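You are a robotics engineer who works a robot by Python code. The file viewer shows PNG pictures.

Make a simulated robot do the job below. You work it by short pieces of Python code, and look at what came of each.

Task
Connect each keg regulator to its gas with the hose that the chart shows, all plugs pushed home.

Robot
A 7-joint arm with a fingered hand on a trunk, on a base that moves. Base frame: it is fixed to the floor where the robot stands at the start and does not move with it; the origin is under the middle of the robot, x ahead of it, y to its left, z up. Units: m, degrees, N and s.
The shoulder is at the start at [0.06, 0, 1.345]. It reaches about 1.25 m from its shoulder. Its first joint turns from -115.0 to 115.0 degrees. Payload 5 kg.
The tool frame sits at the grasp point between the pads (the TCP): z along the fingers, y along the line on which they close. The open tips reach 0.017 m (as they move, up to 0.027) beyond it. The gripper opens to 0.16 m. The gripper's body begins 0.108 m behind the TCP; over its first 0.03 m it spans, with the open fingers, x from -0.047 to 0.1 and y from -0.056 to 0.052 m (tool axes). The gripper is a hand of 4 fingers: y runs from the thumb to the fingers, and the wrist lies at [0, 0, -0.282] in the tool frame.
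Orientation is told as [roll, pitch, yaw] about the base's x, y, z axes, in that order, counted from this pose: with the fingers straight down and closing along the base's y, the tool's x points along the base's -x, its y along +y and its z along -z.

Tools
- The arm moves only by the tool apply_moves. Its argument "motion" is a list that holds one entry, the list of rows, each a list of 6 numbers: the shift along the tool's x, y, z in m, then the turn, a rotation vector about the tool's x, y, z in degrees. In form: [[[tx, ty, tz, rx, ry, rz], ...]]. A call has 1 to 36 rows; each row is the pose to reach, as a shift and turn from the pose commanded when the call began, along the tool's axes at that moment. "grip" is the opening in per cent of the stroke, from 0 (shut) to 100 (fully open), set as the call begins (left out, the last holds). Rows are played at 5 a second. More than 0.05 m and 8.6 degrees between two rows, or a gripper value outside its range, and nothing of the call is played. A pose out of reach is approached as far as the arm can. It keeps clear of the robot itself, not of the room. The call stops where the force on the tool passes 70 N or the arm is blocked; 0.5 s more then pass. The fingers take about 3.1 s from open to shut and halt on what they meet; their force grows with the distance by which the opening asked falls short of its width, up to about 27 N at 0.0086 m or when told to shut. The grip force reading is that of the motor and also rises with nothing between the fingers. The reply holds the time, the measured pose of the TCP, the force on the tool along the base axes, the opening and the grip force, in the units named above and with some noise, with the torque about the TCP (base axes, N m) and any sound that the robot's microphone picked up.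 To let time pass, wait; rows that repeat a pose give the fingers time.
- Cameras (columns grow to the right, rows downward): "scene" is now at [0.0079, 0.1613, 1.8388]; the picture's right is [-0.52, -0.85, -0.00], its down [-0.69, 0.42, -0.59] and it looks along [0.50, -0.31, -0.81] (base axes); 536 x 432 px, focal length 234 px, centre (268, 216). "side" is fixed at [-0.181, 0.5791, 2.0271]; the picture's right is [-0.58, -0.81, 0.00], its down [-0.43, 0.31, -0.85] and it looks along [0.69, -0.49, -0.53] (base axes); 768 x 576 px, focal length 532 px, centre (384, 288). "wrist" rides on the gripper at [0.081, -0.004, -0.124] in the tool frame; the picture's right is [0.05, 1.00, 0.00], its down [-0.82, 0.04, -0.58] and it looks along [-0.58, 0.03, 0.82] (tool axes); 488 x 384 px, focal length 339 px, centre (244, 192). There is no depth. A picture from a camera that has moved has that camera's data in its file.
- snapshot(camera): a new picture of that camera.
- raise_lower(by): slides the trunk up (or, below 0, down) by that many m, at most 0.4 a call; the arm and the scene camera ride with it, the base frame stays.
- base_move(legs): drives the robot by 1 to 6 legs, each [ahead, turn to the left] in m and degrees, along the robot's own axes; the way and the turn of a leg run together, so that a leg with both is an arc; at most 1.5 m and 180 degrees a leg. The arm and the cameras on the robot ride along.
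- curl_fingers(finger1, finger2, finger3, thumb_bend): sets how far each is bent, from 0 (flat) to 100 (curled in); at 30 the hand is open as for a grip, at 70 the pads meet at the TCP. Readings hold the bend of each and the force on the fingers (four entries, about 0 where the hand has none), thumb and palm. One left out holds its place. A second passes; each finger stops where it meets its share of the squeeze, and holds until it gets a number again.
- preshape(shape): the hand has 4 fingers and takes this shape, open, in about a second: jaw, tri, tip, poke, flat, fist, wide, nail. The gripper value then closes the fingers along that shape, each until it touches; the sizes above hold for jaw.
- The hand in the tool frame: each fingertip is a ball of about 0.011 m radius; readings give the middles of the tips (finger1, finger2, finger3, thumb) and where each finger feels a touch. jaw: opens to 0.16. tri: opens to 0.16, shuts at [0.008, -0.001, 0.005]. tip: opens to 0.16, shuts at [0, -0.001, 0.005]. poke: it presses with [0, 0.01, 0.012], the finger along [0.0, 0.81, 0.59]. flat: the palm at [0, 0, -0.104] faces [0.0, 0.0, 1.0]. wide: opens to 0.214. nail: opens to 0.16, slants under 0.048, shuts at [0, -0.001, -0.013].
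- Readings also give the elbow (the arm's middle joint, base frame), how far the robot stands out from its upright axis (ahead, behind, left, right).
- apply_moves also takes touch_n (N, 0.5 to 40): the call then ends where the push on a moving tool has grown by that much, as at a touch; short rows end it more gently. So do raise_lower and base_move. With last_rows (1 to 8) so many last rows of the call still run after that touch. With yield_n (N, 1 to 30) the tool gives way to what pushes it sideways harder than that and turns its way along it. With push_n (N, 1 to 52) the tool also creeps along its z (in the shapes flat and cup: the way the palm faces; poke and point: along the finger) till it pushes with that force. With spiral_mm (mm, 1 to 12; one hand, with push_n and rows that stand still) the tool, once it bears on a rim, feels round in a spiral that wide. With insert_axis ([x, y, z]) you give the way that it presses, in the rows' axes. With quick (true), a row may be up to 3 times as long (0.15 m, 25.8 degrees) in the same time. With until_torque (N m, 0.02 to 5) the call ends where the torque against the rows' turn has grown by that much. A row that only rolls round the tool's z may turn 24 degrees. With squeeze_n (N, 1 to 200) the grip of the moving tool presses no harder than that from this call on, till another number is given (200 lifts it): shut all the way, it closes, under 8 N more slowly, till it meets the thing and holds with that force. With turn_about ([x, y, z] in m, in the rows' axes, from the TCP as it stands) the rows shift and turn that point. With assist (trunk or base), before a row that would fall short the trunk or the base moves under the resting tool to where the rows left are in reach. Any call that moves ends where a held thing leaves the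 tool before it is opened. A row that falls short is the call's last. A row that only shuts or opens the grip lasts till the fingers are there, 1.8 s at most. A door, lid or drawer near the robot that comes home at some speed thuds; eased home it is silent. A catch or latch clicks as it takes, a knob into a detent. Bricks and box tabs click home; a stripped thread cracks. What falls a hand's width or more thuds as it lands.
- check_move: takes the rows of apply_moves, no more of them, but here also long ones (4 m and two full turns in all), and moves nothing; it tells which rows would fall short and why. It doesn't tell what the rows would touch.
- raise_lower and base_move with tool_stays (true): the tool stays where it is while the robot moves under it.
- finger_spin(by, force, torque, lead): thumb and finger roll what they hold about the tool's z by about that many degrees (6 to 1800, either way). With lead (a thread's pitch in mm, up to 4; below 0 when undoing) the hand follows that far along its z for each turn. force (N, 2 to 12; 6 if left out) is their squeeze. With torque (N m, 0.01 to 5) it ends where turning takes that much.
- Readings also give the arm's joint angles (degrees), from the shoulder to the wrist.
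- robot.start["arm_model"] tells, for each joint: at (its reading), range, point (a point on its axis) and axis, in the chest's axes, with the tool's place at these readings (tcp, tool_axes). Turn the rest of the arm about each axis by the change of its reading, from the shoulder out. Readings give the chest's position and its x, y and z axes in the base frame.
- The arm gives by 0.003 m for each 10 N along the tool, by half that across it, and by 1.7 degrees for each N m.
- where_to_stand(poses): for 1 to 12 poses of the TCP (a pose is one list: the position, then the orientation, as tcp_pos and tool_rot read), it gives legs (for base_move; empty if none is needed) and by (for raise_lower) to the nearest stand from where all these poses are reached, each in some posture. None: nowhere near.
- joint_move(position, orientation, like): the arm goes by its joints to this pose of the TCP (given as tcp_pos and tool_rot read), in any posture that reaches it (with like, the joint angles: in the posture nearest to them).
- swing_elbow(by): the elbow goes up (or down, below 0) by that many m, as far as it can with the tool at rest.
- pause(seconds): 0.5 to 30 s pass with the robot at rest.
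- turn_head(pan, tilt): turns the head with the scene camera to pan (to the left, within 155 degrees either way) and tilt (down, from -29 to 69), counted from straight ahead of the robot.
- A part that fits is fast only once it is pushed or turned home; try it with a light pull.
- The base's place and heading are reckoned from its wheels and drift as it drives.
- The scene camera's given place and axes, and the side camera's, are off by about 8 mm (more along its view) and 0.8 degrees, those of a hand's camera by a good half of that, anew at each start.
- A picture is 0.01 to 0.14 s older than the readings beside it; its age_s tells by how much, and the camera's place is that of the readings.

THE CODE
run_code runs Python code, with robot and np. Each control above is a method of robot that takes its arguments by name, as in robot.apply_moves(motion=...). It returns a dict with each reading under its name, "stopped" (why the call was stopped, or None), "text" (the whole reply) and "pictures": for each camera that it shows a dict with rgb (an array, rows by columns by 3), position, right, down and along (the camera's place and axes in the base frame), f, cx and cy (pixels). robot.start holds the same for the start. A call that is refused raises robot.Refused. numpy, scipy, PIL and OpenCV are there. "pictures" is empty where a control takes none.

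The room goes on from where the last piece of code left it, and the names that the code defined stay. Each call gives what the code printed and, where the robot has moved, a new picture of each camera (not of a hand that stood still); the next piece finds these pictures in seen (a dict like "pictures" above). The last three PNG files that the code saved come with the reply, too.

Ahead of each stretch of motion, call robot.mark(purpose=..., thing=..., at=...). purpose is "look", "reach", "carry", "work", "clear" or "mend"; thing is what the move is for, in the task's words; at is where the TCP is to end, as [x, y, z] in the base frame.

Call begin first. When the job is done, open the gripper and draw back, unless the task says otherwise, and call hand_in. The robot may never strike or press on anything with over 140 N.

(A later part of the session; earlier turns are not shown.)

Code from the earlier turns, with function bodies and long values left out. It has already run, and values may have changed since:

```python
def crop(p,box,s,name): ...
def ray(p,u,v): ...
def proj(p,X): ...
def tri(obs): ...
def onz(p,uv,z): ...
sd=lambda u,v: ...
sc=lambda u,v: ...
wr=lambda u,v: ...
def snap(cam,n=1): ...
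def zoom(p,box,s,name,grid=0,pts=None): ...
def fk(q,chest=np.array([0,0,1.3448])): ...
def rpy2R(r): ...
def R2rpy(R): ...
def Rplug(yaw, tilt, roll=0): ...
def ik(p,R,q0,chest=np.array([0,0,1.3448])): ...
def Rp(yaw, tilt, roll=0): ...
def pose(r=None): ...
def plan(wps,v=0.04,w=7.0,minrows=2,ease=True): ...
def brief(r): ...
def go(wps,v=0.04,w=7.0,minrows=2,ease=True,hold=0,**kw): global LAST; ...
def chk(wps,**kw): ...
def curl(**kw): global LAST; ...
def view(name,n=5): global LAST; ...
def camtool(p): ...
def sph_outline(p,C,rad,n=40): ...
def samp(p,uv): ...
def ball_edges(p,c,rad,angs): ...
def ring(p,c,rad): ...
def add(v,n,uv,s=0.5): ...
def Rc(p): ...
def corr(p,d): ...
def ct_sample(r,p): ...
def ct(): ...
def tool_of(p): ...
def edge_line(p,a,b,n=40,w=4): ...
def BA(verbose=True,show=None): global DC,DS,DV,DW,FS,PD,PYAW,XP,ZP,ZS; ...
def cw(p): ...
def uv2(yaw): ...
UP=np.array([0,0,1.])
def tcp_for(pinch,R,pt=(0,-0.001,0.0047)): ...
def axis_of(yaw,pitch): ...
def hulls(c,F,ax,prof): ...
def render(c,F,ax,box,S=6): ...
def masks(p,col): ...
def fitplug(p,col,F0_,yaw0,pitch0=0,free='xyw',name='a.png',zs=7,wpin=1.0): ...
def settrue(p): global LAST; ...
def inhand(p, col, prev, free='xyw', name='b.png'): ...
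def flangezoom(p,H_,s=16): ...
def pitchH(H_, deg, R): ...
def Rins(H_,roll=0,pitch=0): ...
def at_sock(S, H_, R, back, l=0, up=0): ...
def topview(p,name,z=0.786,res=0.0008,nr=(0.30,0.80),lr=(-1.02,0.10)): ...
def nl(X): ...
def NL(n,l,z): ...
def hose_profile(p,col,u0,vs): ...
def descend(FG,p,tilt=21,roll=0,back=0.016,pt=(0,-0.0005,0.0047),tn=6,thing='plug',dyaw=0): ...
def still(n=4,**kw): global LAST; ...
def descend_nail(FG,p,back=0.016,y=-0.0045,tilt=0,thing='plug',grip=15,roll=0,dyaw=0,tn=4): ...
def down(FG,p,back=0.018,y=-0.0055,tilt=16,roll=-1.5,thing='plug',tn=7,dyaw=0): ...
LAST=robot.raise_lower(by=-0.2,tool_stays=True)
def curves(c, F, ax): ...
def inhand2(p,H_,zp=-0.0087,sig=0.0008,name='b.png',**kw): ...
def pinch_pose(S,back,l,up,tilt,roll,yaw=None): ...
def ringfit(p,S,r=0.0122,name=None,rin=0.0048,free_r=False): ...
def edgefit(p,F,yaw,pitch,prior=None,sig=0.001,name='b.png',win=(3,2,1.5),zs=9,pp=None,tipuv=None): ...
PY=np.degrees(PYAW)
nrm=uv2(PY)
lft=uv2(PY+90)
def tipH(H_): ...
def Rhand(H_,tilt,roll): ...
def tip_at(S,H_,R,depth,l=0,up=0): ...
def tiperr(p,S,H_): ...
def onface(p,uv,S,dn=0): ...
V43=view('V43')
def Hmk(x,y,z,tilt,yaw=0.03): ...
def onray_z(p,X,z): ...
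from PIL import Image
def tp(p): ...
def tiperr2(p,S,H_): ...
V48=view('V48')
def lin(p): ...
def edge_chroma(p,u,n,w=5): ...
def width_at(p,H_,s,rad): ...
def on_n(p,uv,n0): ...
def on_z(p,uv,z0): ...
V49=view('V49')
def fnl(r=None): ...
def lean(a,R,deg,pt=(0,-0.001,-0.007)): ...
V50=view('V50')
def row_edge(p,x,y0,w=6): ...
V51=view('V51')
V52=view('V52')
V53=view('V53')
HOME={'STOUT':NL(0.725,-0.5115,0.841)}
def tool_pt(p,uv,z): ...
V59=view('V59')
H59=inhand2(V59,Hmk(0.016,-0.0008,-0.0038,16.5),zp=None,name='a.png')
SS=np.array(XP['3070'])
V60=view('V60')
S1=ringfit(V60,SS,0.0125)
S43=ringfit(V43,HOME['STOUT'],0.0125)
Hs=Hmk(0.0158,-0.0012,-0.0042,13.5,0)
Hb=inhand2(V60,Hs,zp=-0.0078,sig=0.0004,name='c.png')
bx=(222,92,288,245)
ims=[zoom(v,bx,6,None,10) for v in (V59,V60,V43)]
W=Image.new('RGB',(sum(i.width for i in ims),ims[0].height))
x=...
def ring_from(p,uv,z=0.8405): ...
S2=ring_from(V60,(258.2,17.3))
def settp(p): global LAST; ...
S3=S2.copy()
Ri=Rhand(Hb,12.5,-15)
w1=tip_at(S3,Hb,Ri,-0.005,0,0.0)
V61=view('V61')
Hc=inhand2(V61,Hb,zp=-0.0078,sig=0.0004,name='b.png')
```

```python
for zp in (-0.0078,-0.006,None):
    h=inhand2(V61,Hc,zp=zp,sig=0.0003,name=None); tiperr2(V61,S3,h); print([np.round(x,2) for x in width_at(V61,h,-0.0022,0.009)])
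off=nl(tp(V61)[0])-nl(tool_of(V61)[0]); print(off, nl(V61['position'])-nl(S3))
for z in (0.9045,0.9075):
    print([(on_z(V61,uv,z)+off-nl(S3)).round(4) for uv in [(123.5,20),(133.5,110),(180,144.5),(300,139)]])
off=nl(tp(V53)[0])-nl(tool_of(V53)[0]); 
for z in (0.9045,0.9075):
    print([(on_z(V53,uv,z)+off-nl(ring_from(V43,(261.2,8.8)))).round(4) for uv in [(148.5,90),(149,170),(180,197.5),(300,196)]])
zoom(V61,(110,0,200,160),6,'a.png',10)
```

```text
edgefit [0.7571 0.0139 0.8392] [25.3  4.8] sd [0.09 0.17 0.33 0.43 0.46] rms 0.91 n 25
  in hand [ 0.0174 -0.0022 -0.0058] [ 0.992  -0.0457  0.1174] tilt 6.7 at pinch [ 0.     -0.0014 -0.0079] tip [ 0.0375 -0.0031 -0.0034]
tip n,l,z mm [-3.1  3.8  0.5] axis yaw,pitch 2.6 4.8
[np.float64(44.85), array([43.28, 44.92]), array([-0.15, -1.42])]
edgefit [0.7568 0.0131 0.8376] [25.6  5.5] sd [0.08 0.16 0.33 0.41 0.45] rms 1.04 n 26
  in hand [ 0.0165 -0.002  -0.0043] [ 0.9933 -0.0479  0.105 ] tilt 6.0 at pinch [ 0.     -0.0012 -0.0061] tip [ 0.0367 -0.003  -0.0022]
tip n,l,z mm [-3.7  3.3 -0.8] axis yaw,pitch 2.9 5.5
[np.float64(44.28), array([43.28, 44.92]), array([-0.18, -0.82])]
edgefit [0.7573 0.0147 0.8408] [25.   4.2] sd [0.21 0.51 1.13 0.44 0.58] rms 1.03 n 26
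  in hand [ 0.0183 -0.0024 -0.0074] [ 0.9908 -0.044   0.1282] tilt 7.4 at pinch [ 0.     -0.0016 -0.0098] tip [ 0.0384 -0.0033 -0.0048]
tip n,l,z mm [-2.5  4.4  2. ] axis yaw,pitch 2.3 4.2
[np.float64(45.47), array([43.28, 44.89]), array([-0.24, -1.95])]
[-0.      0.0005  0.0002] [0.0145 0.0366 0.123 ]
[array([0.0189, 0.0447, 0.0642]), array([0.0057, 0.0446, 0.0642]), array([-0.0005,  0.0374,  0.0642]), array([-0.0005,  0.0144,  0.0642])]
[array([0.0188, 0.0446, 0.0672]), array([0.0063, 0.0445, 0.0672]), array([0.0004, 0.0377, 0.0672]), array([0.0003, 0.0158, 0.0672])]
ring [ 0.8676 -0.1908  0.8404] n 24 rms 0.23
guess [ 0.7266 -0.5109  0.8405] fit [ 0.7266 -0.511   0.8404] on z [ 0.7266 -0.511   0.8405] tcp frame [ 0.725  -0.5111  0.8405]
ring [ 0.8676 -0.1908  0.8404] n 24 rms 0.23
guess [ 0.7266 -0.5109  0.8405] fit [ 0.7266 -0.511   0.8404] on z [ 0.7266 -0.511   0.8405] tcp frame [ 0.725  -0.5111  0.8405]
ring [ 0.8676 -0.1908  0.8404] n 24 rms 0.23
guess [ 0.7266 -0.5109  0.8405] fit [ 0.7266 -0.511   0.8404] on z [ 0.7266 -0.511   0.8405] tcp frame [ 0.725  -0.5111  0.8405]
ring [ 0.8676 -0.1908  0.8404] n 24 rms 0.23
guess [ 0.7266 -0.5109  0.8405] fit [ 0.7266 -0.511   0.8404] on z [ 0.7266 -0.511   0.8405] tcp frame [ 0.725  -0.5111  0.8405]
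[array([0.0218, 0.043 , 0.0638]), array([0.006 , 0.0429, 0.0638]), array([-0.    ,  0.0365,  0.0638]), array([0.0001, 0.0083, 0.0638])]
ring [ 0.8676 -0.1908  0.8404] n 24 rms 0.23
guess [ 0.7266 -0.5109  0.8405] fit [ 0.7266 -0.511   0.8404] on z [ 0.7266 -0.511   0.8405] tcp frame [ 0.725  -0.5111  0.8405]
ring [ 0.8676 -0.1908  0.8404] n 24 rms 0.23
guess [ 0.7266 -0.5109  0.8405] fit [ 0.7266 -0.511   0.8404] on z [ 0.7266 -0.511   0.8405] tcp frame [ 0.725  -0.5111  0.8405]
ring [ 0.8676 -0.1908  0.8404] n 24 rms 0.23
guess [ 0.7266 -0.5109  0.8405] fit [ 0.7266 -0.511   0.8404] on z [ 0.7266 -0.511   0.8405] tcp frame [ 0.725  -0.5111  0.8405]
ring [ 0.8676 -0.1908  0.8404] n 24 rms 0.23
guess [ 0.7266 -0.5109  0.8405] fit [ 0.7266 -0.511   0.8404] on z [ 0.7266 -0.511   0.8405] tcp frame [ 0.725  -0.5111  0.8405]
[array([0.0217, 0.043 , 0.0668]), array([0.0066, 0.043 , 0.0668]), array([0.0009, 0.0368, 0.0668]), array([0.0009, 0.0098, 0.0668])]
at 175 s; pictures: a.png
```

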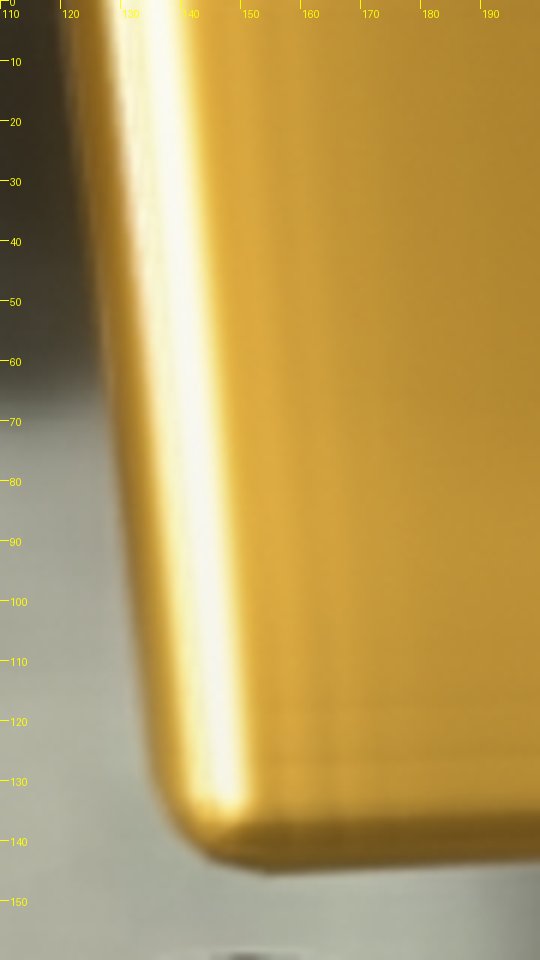

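```python
S3=S3+lft*0.0016
Hc=inhand2(V61,Hc,zp=-0.0066,sig=0.0003,name=None); d=tiperr2(V61,S3,Hc)
a,R=settp(V61)
c=-lft*d[1]-UP*(d[2]+0.0002)
robot.mark(purpose='work',thing='purple hose plug into 30/70',at=[float(x) for x in a+nrm*0.025])
go([(a+c+nrm*0.002,R),(a+c+nrm*0.006,R),(a+c+nrm*0.0105+UP*0.0015+lft*0.0007,R)],v=0.002,touch_n=4,ease=False); fnl()
V62=view('V62'); print(nl(V62['tcp'])); d=tiperr2(V62,S3,Hc)
zoom(V62,(120,60,400,280),4,'a.png',20)
```

```text
edgefit [0.7569 0.0134 0.8381] [25.6  5.3] sd [0.08 0.18 0.33 0.42 0.45] rms 1.06 n 25
  in hand [ 0.0168 -0.0021 -0.0048] [ 0.9929 -0.048   0.1087] tilt 6.2 at pinch [ 0.     -0.0012 -0.0066] tip [ 0.037  -0.003  -0.0026]
tip n,l,z mm [-3.5  1.9 -0.3] axis yaw,pitch 2.8 5.3
stopped stopped in row 6: the force on the tool changed by as much as was asked; the commanded pose now lies on the row's line, as far along as the tool got | time 177.3 | tcp_pos [0.7514, 0.0039, 0.8325] | tool_rot [15.2, 12.1, -155.5] | wrist_force [-0.9, 0.0, 1.2] | wrist_torque [0.0, 0.01, 0.02] | gripper_width 0.0085 | finger_force 17.6 | bend [28.0, 73.0, 27.0, 58.0] | finger forces [0.0, 13.7, 0.0, 0.1, 15.2, 0.0] | fingertips [[0.0303, 0.0935, 0.0029], [0.0001, 0.014, -0.0123], [-0.0295, 0.095, 0.0054], [-0.0002, -0.0184, -0.0136]] | joint angles [22.1, 47.7, 34.2, 111.4, 99.8, -33.7, -41.8] | 
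  >> touch: [-, [-0.0003, 0.0079, -0.0097], -, [0.0022, -0.0089, -0.0084]]
  >> stopped in row 6: the force on the tool changed by as much as was asked; the commanded pose now lies on the row's line, as far along as the tool got
F n,l,z [-0.8  0.3  1.2]
[ 0.6946 -0.2866  0.8325]
tip n,l,z mm [ 3.6 -1.8  1.3] axis yaw,pitch 2.7 5.3
at 177 s; pictures: scene, wrist, side, a.png
```

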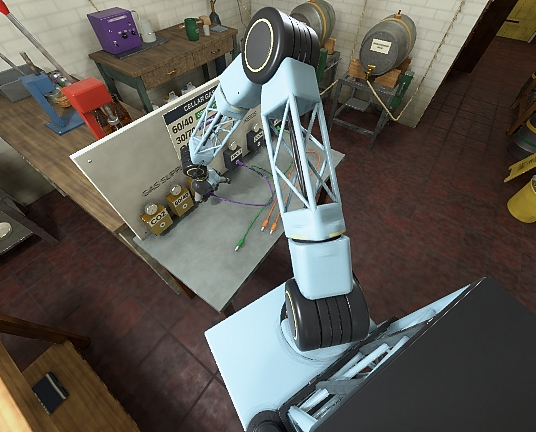

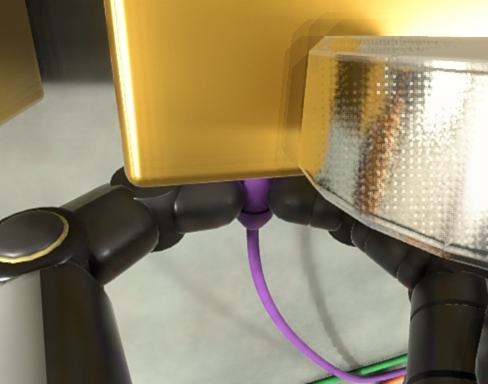

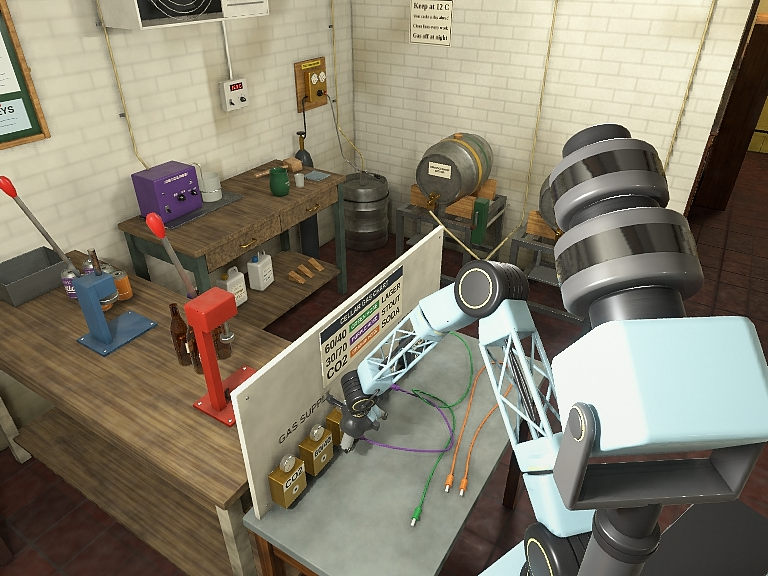

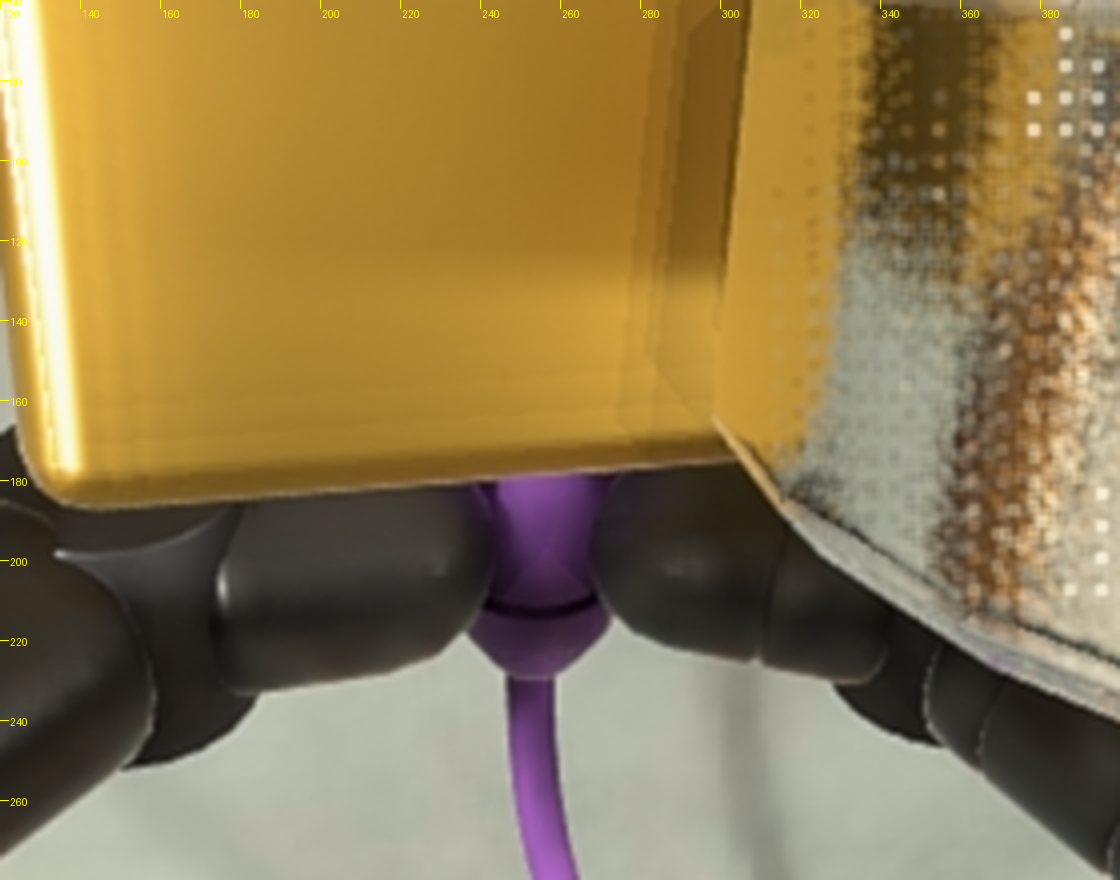

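```python
def col_edge(p,x0,y,w=8,brass=True):
    xs=np.arange(x0-w,x0+w,0.1); G=np.mean([samp(p,np.c_[xs,np.full(len(xs),y+j)]) for j in (-1,0,1)],0)
    if brass: g=(G[:,0]-G[:,2])/(G.sum(1)+30); d=g[16:]-g[:-16]
    else: g=G@np.array([.3,.59,.11]); d=g[:-16]-g[16:]
    i=np.argmax(d); return xs[8+i]
def boxl(p,S,x0,y,brass=True):
    x=col_edge(p,x0,y,brass=brass); off=nl(tp(p)[0])-nl(tool_of(p)[0])
    q=on_z(p,(x,y),0.9055)+off-nl(S); print('edge x',round(x,1),'l',round(q[1],4),'-> socket l (this frame)',round(nl(S)[1]+q[1]-0.043,4)); return q[1]-0.043
def pinch_err(p,S,zp=-0.006,dl=0):
    a,R=tp(p); d=nl(a+R@np.array([0,-0.0011,zp])-S)-np.array([0,dl,0]); print('pinch n,l,z mm',(d*1000).round(1)); return d
dl=boxl(V61,S3,131,100); dl=boxl(V62,S3,119,120); pinch_err(V62,S3,-0.0064,dl)
SST=NL(0.725,-0.5111,0.8405)
for v,x in ((V48,149),(V49,147),(V50,146),(V51,147),(V52,145),(V53,148)):
    dl=boxl(v,SST,x,100,False); pinch_err(v,SST,-0.0058,dl)
```

```text
edge x 132.4 l 0.043 -> socket l (this frame) -0.2803
edge x 119.7 l 0.0417 -> socket l (this frame) -0.2817
pinch n,l,z mm [-33.4  -2.4  -2.3]
edge x 149.3 l 0.044 -> socket l (this frame) -0.5101
pinch n,l,z mm [-35.1  -0.4   2.4]
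edge x 146.3 l 0.0438 -> socket l (this frame) -0.5103
pinch n,l,z mm [-28.   -0.7  -0.5]
edge x 145.7 l 0.043 -> socket l (this frame) -0.5111
pinch n,l,z mm [-27.2  -1.5  -1.5]
edge x 146.7 l 0.0441 -> socket l (this frame) -0.51
pinch n,l,z mm [-20.9  -1.2   0.6]
edge x 145.7 l 0.0441 -> socket l (this frame) -0.51
pinch n,l,z mm [-13.   -1.4   0.6]
edge x 149.3 l 0.0429 -> socket l (this frame) -0.5112
pinch n,l,z mm [-13.6  -0.9   0.5]
at 177 s; pictures: none, as the robot has not moved
```

```python
a,R=settp(V62)
c=lft*0.0013+UP*0.0024
a2,R2=lean(a,R,8,(0,-0.001,-0.0064)); print(np.degrees(np.arcsin(R2[:,2]@nrm)))
go([(a+c+nrm*0.002,R),(a+c+nrm*0.005,R),(a2+c+nrm*0.010,R2)],v=0.002,w=1.6,touch_n=10,ease=False); fnl()
V63=view('V63'); dl=boxl(V63,S3,125,100); pinch_err(V63,S3,-0.006,dl)
zoom(V63,(100,60,380,280),4,'a.png',20)
```

```text
20.044048555834884
stopped stopped in row 6: the force on the tool changed by as much as was asked; the commanded pose now lies on the row's line, as far along as the tool got | time 179.0 | tcp_pos [0.753, 0.0052, 0.8328] | tool_rot [15.2, 13.2, -155.4] | wrist_force [-3.0, -0.3, -0.4] | wrist_torque [-0.07, 0.07, 0.0] | gripper_width 0.0078 | finger_force 26.5 | bend [27.0, 73.0, 27.0, 58.0] | finger forces [0.0, 21.9, 0.1, 0.0, 23.2, 0.0] | fingertips [[0.0292, 0.0946, 0.0049], [0.0001, 0.014, -0.0123], [-0.0295, 0.095, 0.0054], [-0.0002, -0.0184, -0.0136]] | joint angles [21.9, 47.3, 33.7, 112.0, 98.0, -32.4, -39.8] | 
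  >> touch: [-, [0.0006, 0.0071, -0.0077], -, [0.0032, -0.0098, -0.0074]]
  >> stopped in row 6: the force on the tool changed by as much as was asked; the commanded pose now lies on the row's line, as far along as the tool got
F n,l,z [-2.9  0.9 -0.4]
edge x 123.3 l 0.042 -> socket l (this frame) -0.2814
pinch n,l,z mm [-31.1  -1.9  -2. ]
at 179 s; pictures: scene, wrist, side, a.png
```

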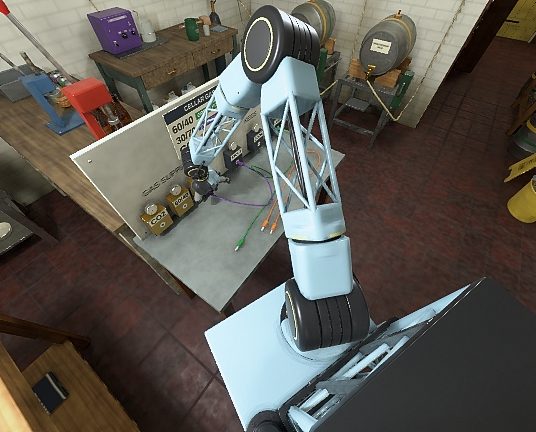

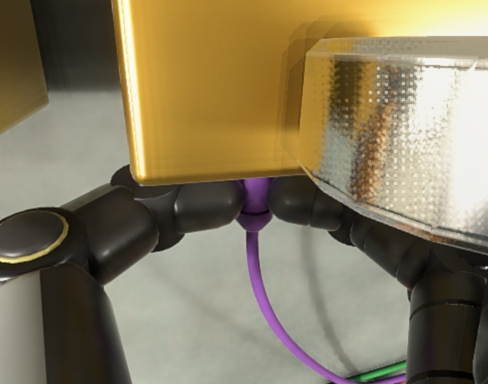

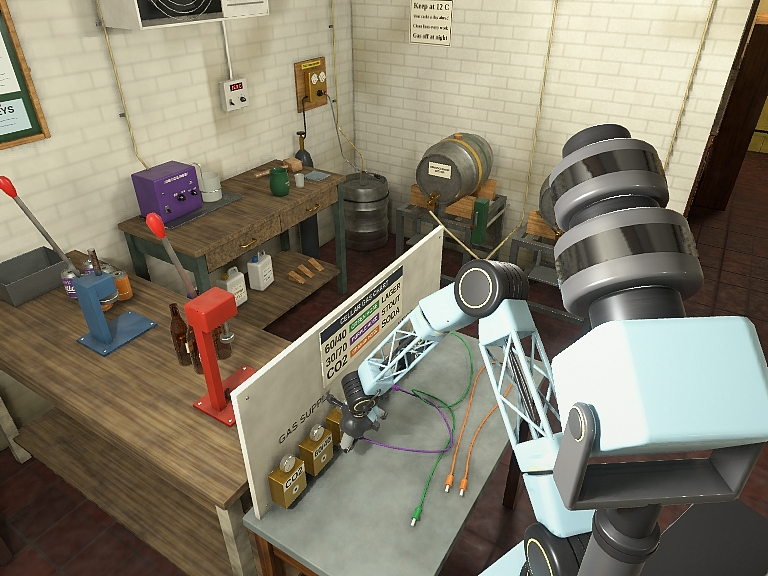

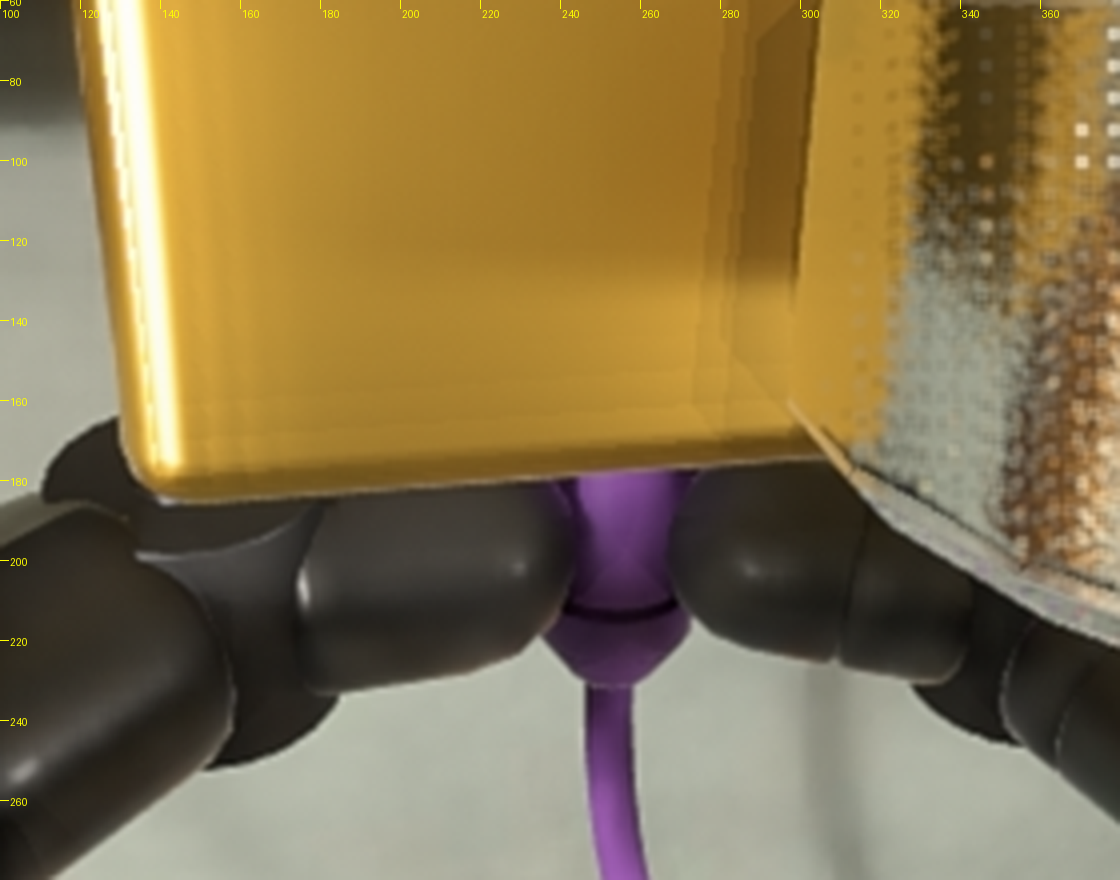

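```python
a,R=settp(V63)
c=lft*0.001+UP*0.0034
a1,R1=lean(a,R,2,(0,-0.001,-0.006)); a2,R2=lean(a,R,6.5,(0,-0.001,-0.006))
go([(a1+c,R1),(a2+c+nrm*0.003,R2),(a2+c+nrm*0.008,R2)],v=0.002,w=1.6,ease=False); fnl()
V64=view('V64'); dl=boxl(V64,S3,128,100); pinch_err(V64,S3,-0.0058,dl)
zoom(V64,(100,60,380,280),4,'a.png',20)
```

```text
stopped None | time 181.0 | tcp_pos [0.7592, 0.0109, 0.8367] | tool_rot [16.0, 20.3, -153.4] | wrist_force [-6.7, -2.1, -4.8] | wrist_torque [-0.06, 0.12, 0.06] | gripper_width 0.007 | finger_force 27.3 | bend [27.0, 73.0, 27.0, 58.0] | finger forces [0.0, 23.7, 0.1, 0.0, 24.4, 0.0] | fingertips [[0.0292, 0.0946, 0.0049], [0.0007, 0.0139, -0.0108], [-0.0295, 0.095, 0.0054], [-0.0002, -0.0184, -0.0136]] | joint angles [21.6, 45.8, 31.4, 115.7, 80.3, -26.2, -23.1] | 
  >> touch: [-, [0.002, 0.0071, -0.0056], -, [0.0038, -0.0094, -0.005]]
F n,l,z [-7.   0.7 -4.8]
edge x 133.7 l 0.0447 -> socket l (this frame) -0.2786
pinch n,l,z mm [-24.5  -2.3   1.1]
at 181 s; pictures: scene, wrist, side, a.png
```

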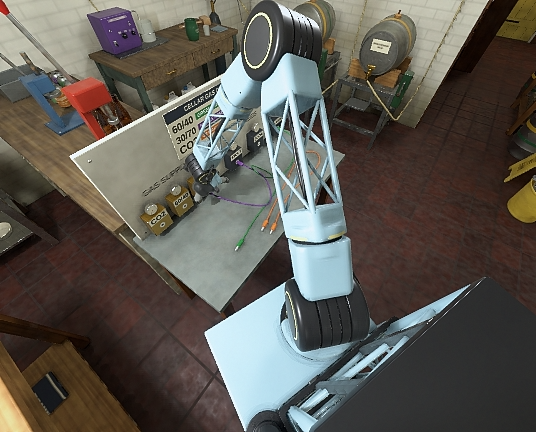

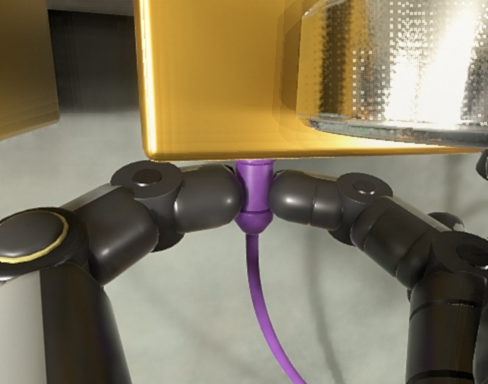

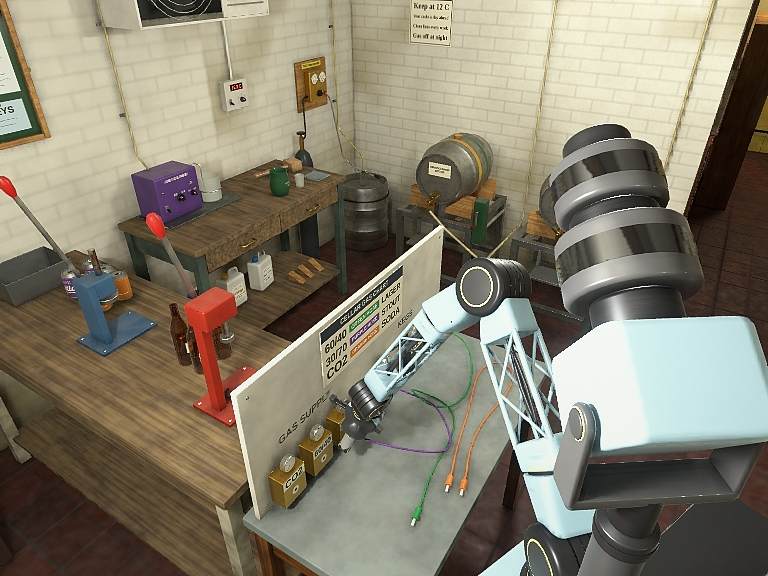

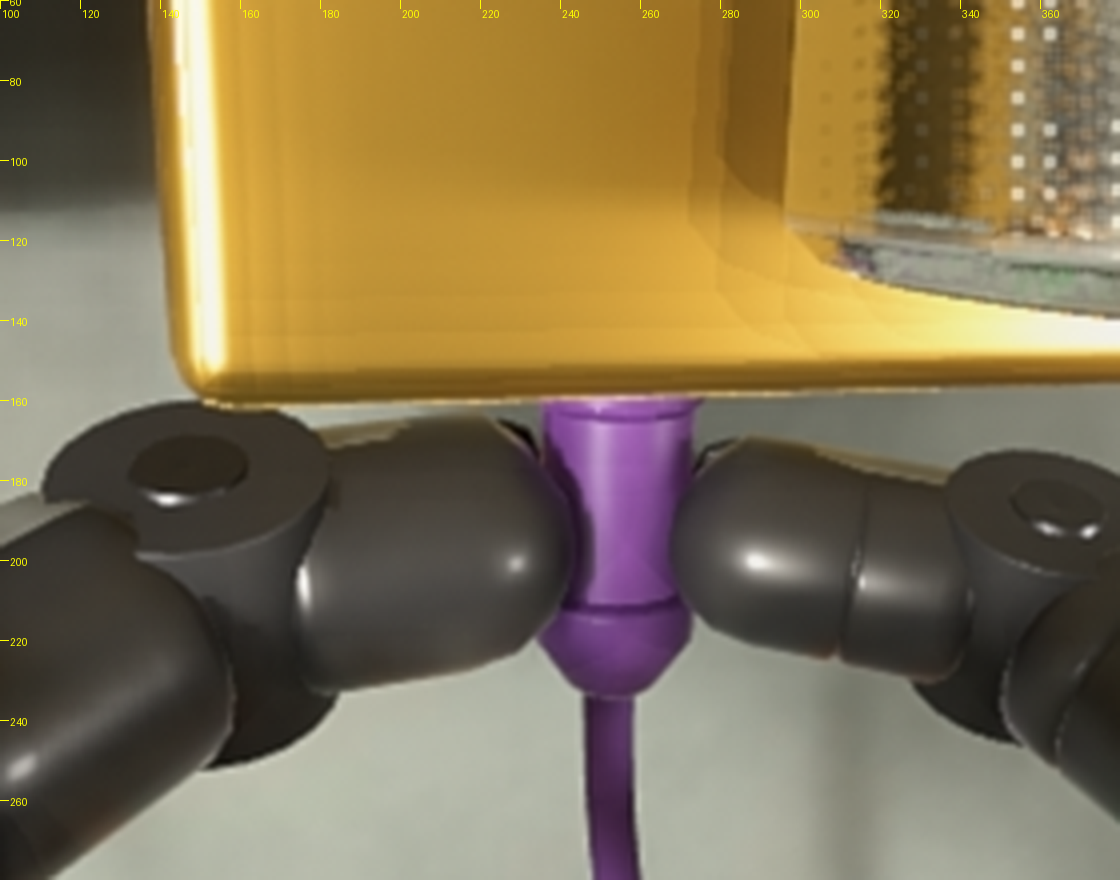

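```python
a,R=settp(V64)
c=-UP*0.0007
go([(a+c+nrm*0.003,R),(a+c+nrm*0.017,R)],v=0.0022,touch_n=22,ease=False); fnl()
V65=view('V65'); dl=boxl(V65,S3,138,100); pinch_err(V65,S3,-0.0058,dl)
zoom(V65,(100,60,380,280),4,'a.png',20)
```

```text
stopped None | time 183.2 | tcp_pos [0.7685, 0.0158, 0.8385] | tool_rot [16.0, 20.4, -153.2] | wrist_force [-24.8, -7.5, -1.8] | wrist_torque [0.09, -0.08, 0.14] | gripper_width 0.0077 | finger_force 26.9 | bend [27.0, 73.0, 27.0, 58.0] | finger forces [0.1, 26.1, 0.0, 0.0, 29.0, 0.0] | fingertips [[0.0292, 0.0946, 0.0049], [0.0007, 0.0139, -0.0108], [-0.0295, 0.095, 0.0054], [-0.0006, -0.0189, -0.0144]] | joint angles [20.9, 46.4, 31.2, 114.1, 82.5, -26.3, -25.2] | 
  >> touch: [-, [0.0039, 0.0069, -0.0047], -, [0.0054, -0.01, -0.0039]]
  >> heard: snap
F n,l,z [-25.8   2.7  -1.8]
edge x 142.3 l 0.0437 -> socket l (this frame) -0.2796
pinch n,l,z mm [-13.6  -0.7   2.5]
at 183 s; pictures: scene, wrist, side, a.png
```

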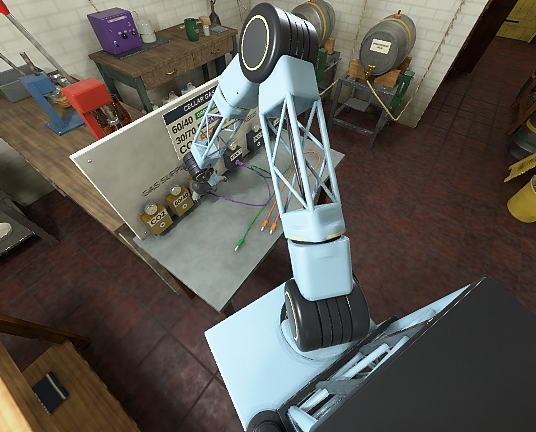

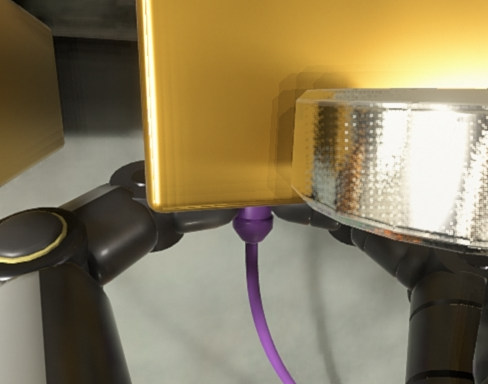

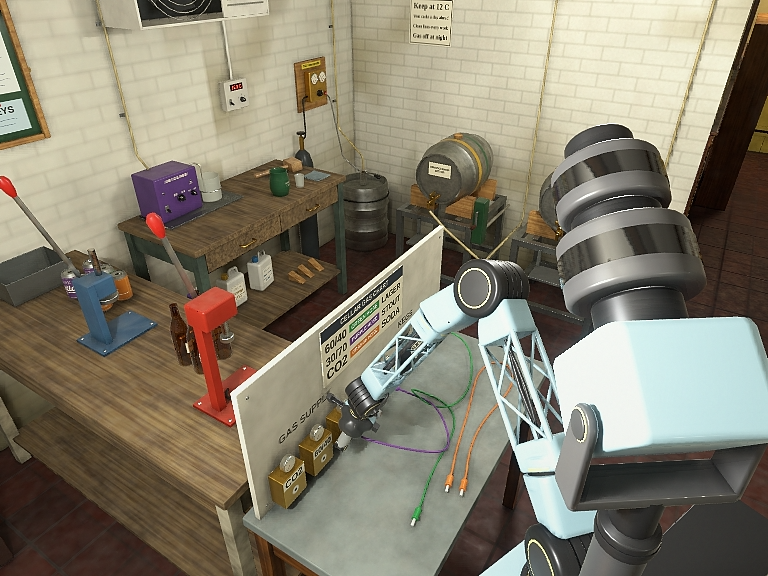

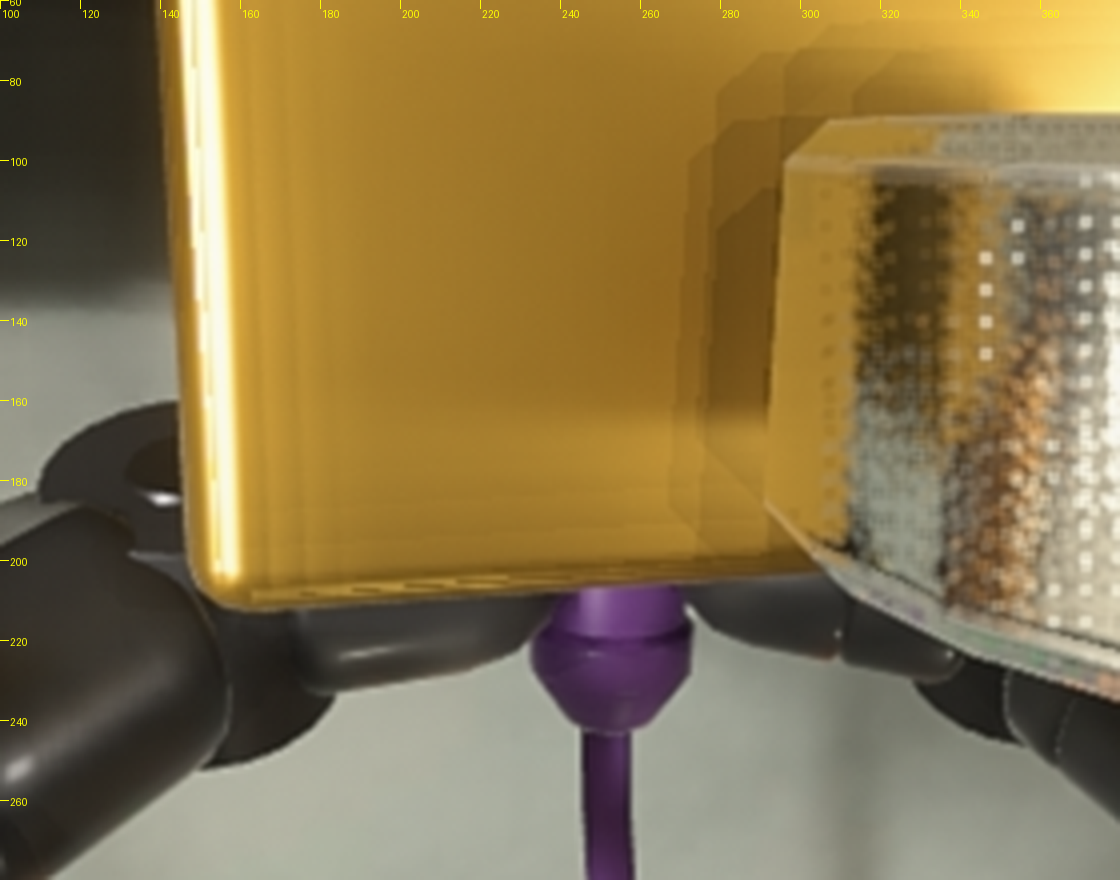

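```python
a,R=settp(V65)
robot.mark(purpose='work',thing='purple hose plug in 30/70: light pull',at=[float(x) for x in a-nrm*0.002])
go([(a-nrm*0.0135,R)],v=0.004,ease=False,hold=2); fnl()
V66=view('V66'); dl=boxl(V66,S3,140,100); pinch_err(V66,S3,-0.0058,dl)
S=snap('side',3); T=topview(corr(S,DS),'b.png')
```

```text
stopped None | time 184.5 | tcp_pos [0.7676, 0.0143, 0.8389] | tool_rot [16.0, 20.5, -153.1] | wrist_force [10.8, 3.9, -2.1] | wrist_torque [-0.07, 0.11, -0.03] | gripper_width 0.0066 | finger_force 26.6 | bend [27.0, 73.0, 27.0, 58.0] | finger forces [0.1, 22.2, 0.0, 0.1, 21.3, 0.1] | fingertips [[0.0292, 0.0946, 0.0049], [0.0007, 0.0139, -0.0108], [-0.0295, 0.095, 0.0054], [-0.0006, -0.0189, -0.0144]] | joint angles [21.1, 46.0, 31.2, 114.7, 81.4, -26.1, -24.1] | 
  >> mean force: [10.18, 2.73, -2.46]
  >> touch: [-, [0.0024, 0.0072, -0.0054], -, [0.004, -0.01, -0.0046]]
F n,l,z [11.5 -0.6 -2.1]
edge x 144.3 l 0.0424 -> socket l (this frame) -0.2809
pinch n,l,z mm [-15.2  -0.3   3.1]
at 185 s; pictures: scene, wrist, side, b.png
```

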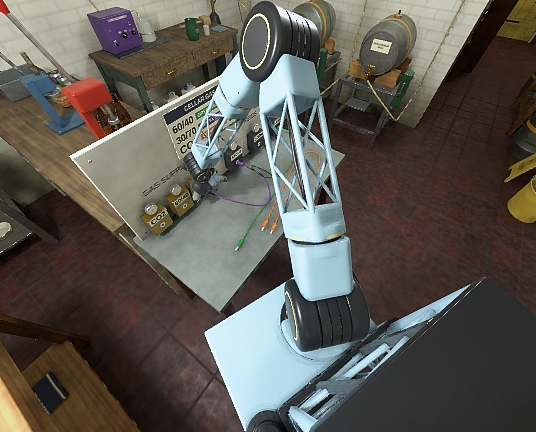

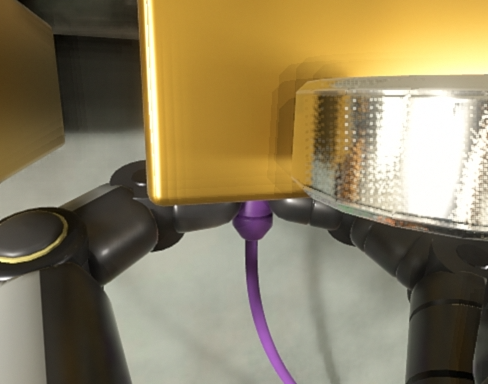

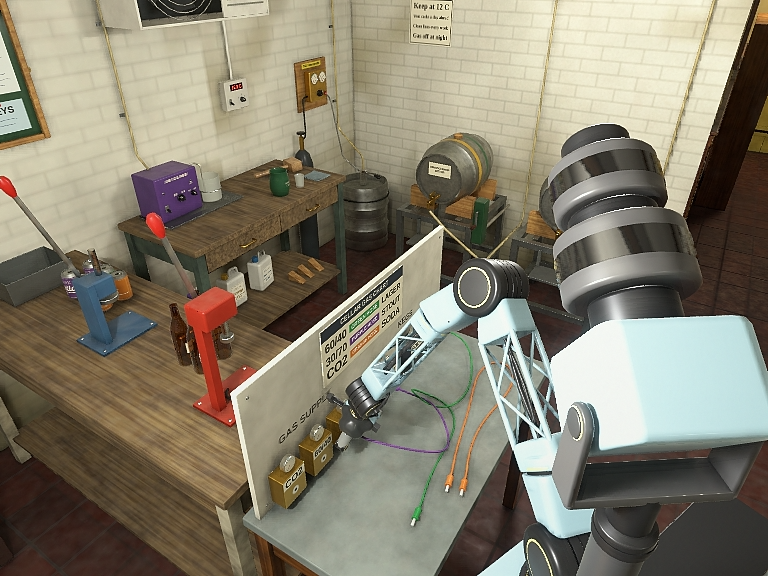

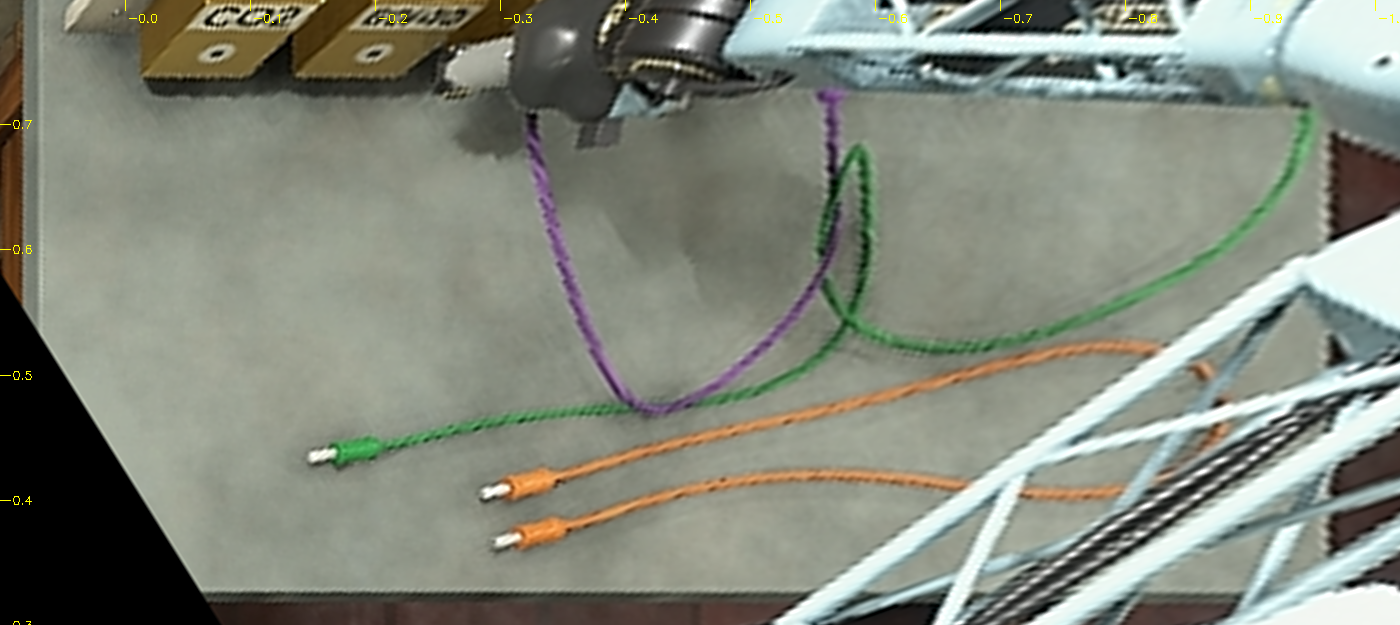

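```python
HOME['3070']=NL(0.727,-0.281,0.8405)
a,R=settp(V66)
robot.mark(purpose='clear',thing='purple hose plug in 30/70',at=[float(x) for x in a])
go([(a+nrm*0.004,R)],minrows=4,ease=False,grip=16); fnl()
FG=(NL(0.433,-0.160,0.7895),120.0,0.5)
Rg=Rp(FG[1],18,-2.5); G=FG[0]-uv2(FG[1])*0.02; G[2]=0.7935; T=tcp_for(G,Rg,(0,-0.0055,-0.0135))+UP*0.04
a,R=pose()
wps=[(a-R[:,2]*0.022-nrm*0.008,R),(NL(0.63,-0.265,0.875),Rp(PY+6,20,-12)),(NL(0.52,-0.21,0.86),Rp(75,19,-7)),(T,Rg)]
chk(wps,v=0.035,w=7)
print(nl(T),LAST['finger forces'])
```

```text
stopped None | time 187.6 | tcp_pos [0.7676, 0.0143, 0.8364] | tool_rot [16.1, 20.5, -153.2] | wrist_force [0.0, 0.2, 0.4] | wrist_torque [-0.01, -0.01, 0.0] | gripper_width 0.0262 | finger_force 0.0 | bend [3.0, 69.0, 1.0, 54.0] | finger forces [0.1, 0.0, 0.1, 0.0, 0.1, 0.0] | fingertips [[0.0297, 0.1215, -0.0122], [0.0001, 0.0243, -0.0123], [-0.0296, 0.1245, -0.0161], [0.0014, -0.0266, -0.0137]] | joint angles [20.9, 46.1, 31.1, 114.6, 81.3, -26.1, -23.9] | 
F n,l,z [0.1 0.2 0.4]
every row is in reach
fingertips at the last pose, as now bent (base frame): [[0.567, 0.09, 0.848], [0.497, 0.017, 0.835], [0.599, 0.042, 0.833], [0.454, -0.008, 0.834]]
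[ 0.441  -0.1749  0.8209] [0.1, 0.0, 0.1, 0.0, 0.1, 0.0]
at 188 s; pictures: scene, wrist, side
```

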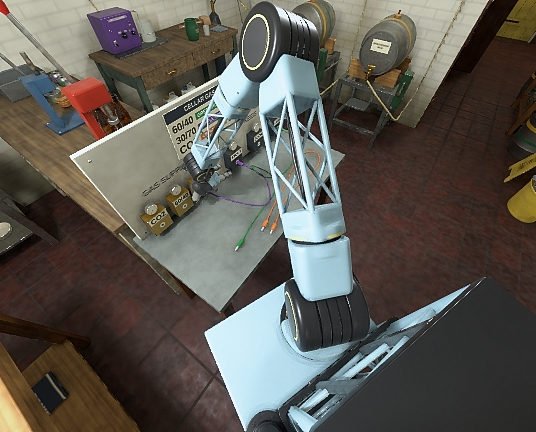

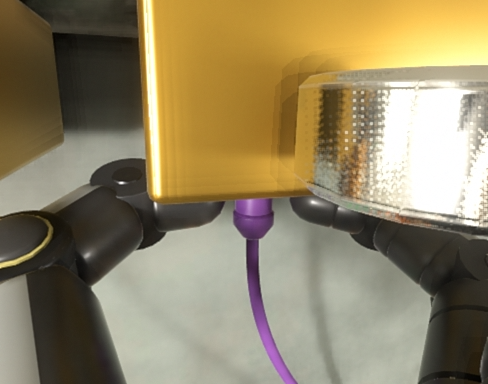

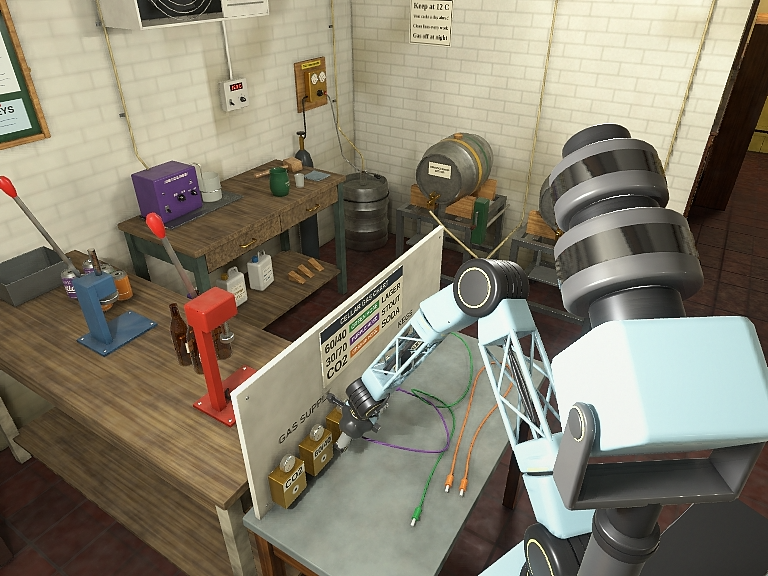

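```python
robot.mark(purpose='reach',thing='green hose, second plug',at=[float(x) for x in T])
go(wps,v=0.035,w=7)
V67=view('V67')
F=fitplug(V67,'g',FG[0],FG[1],0.5,name='a.png'); F=fitplug(V67,'g',F[0],F[1],0.5,name='a.png'); print(F,nl(F[0]))
zoom(V67,(0,0,488,384),2,'b.png',50)
S=snap('side',4); zoom(S,(260,340,480,500),5,'c.png',20)
```

```text
stopped None | time 191.6 | tcp_pos [0.4754, 0.0081, 0.823] | tool_rot [2.7, 18.1, -59.0] | wrist_force [0.1, -0.7, 0.0] | wrist_torque [0.05, -0.02, 0.0] | gripper_width 0.0262 | finger_force 0.1 | bend [3.0, 69.0, 1.0, 54.0] | finger forces [0.0, 0.1, 0.0, 0.0, 0.0, 0.1] | fingertips [[0.0297, 0.1215, -0.0122], [0.0001, 0.0243, -0.0123], [-0.0296, 0.1245, -0.0161], [0.0014, -0.0266, -0.0137]] | joint angles [13.9, 34.9, 5.1, 133.8, 31.7, 24.6, -70.3] | 
(array([0.4654, 0.0183, 0.7895]), np.float64(121.77874845558614), np.float64(0.5)) [ 0.4363 -0.1628  0.7895]
at 192 s; pictures: scene, wrist, side, a.png, b.png, c.png
```

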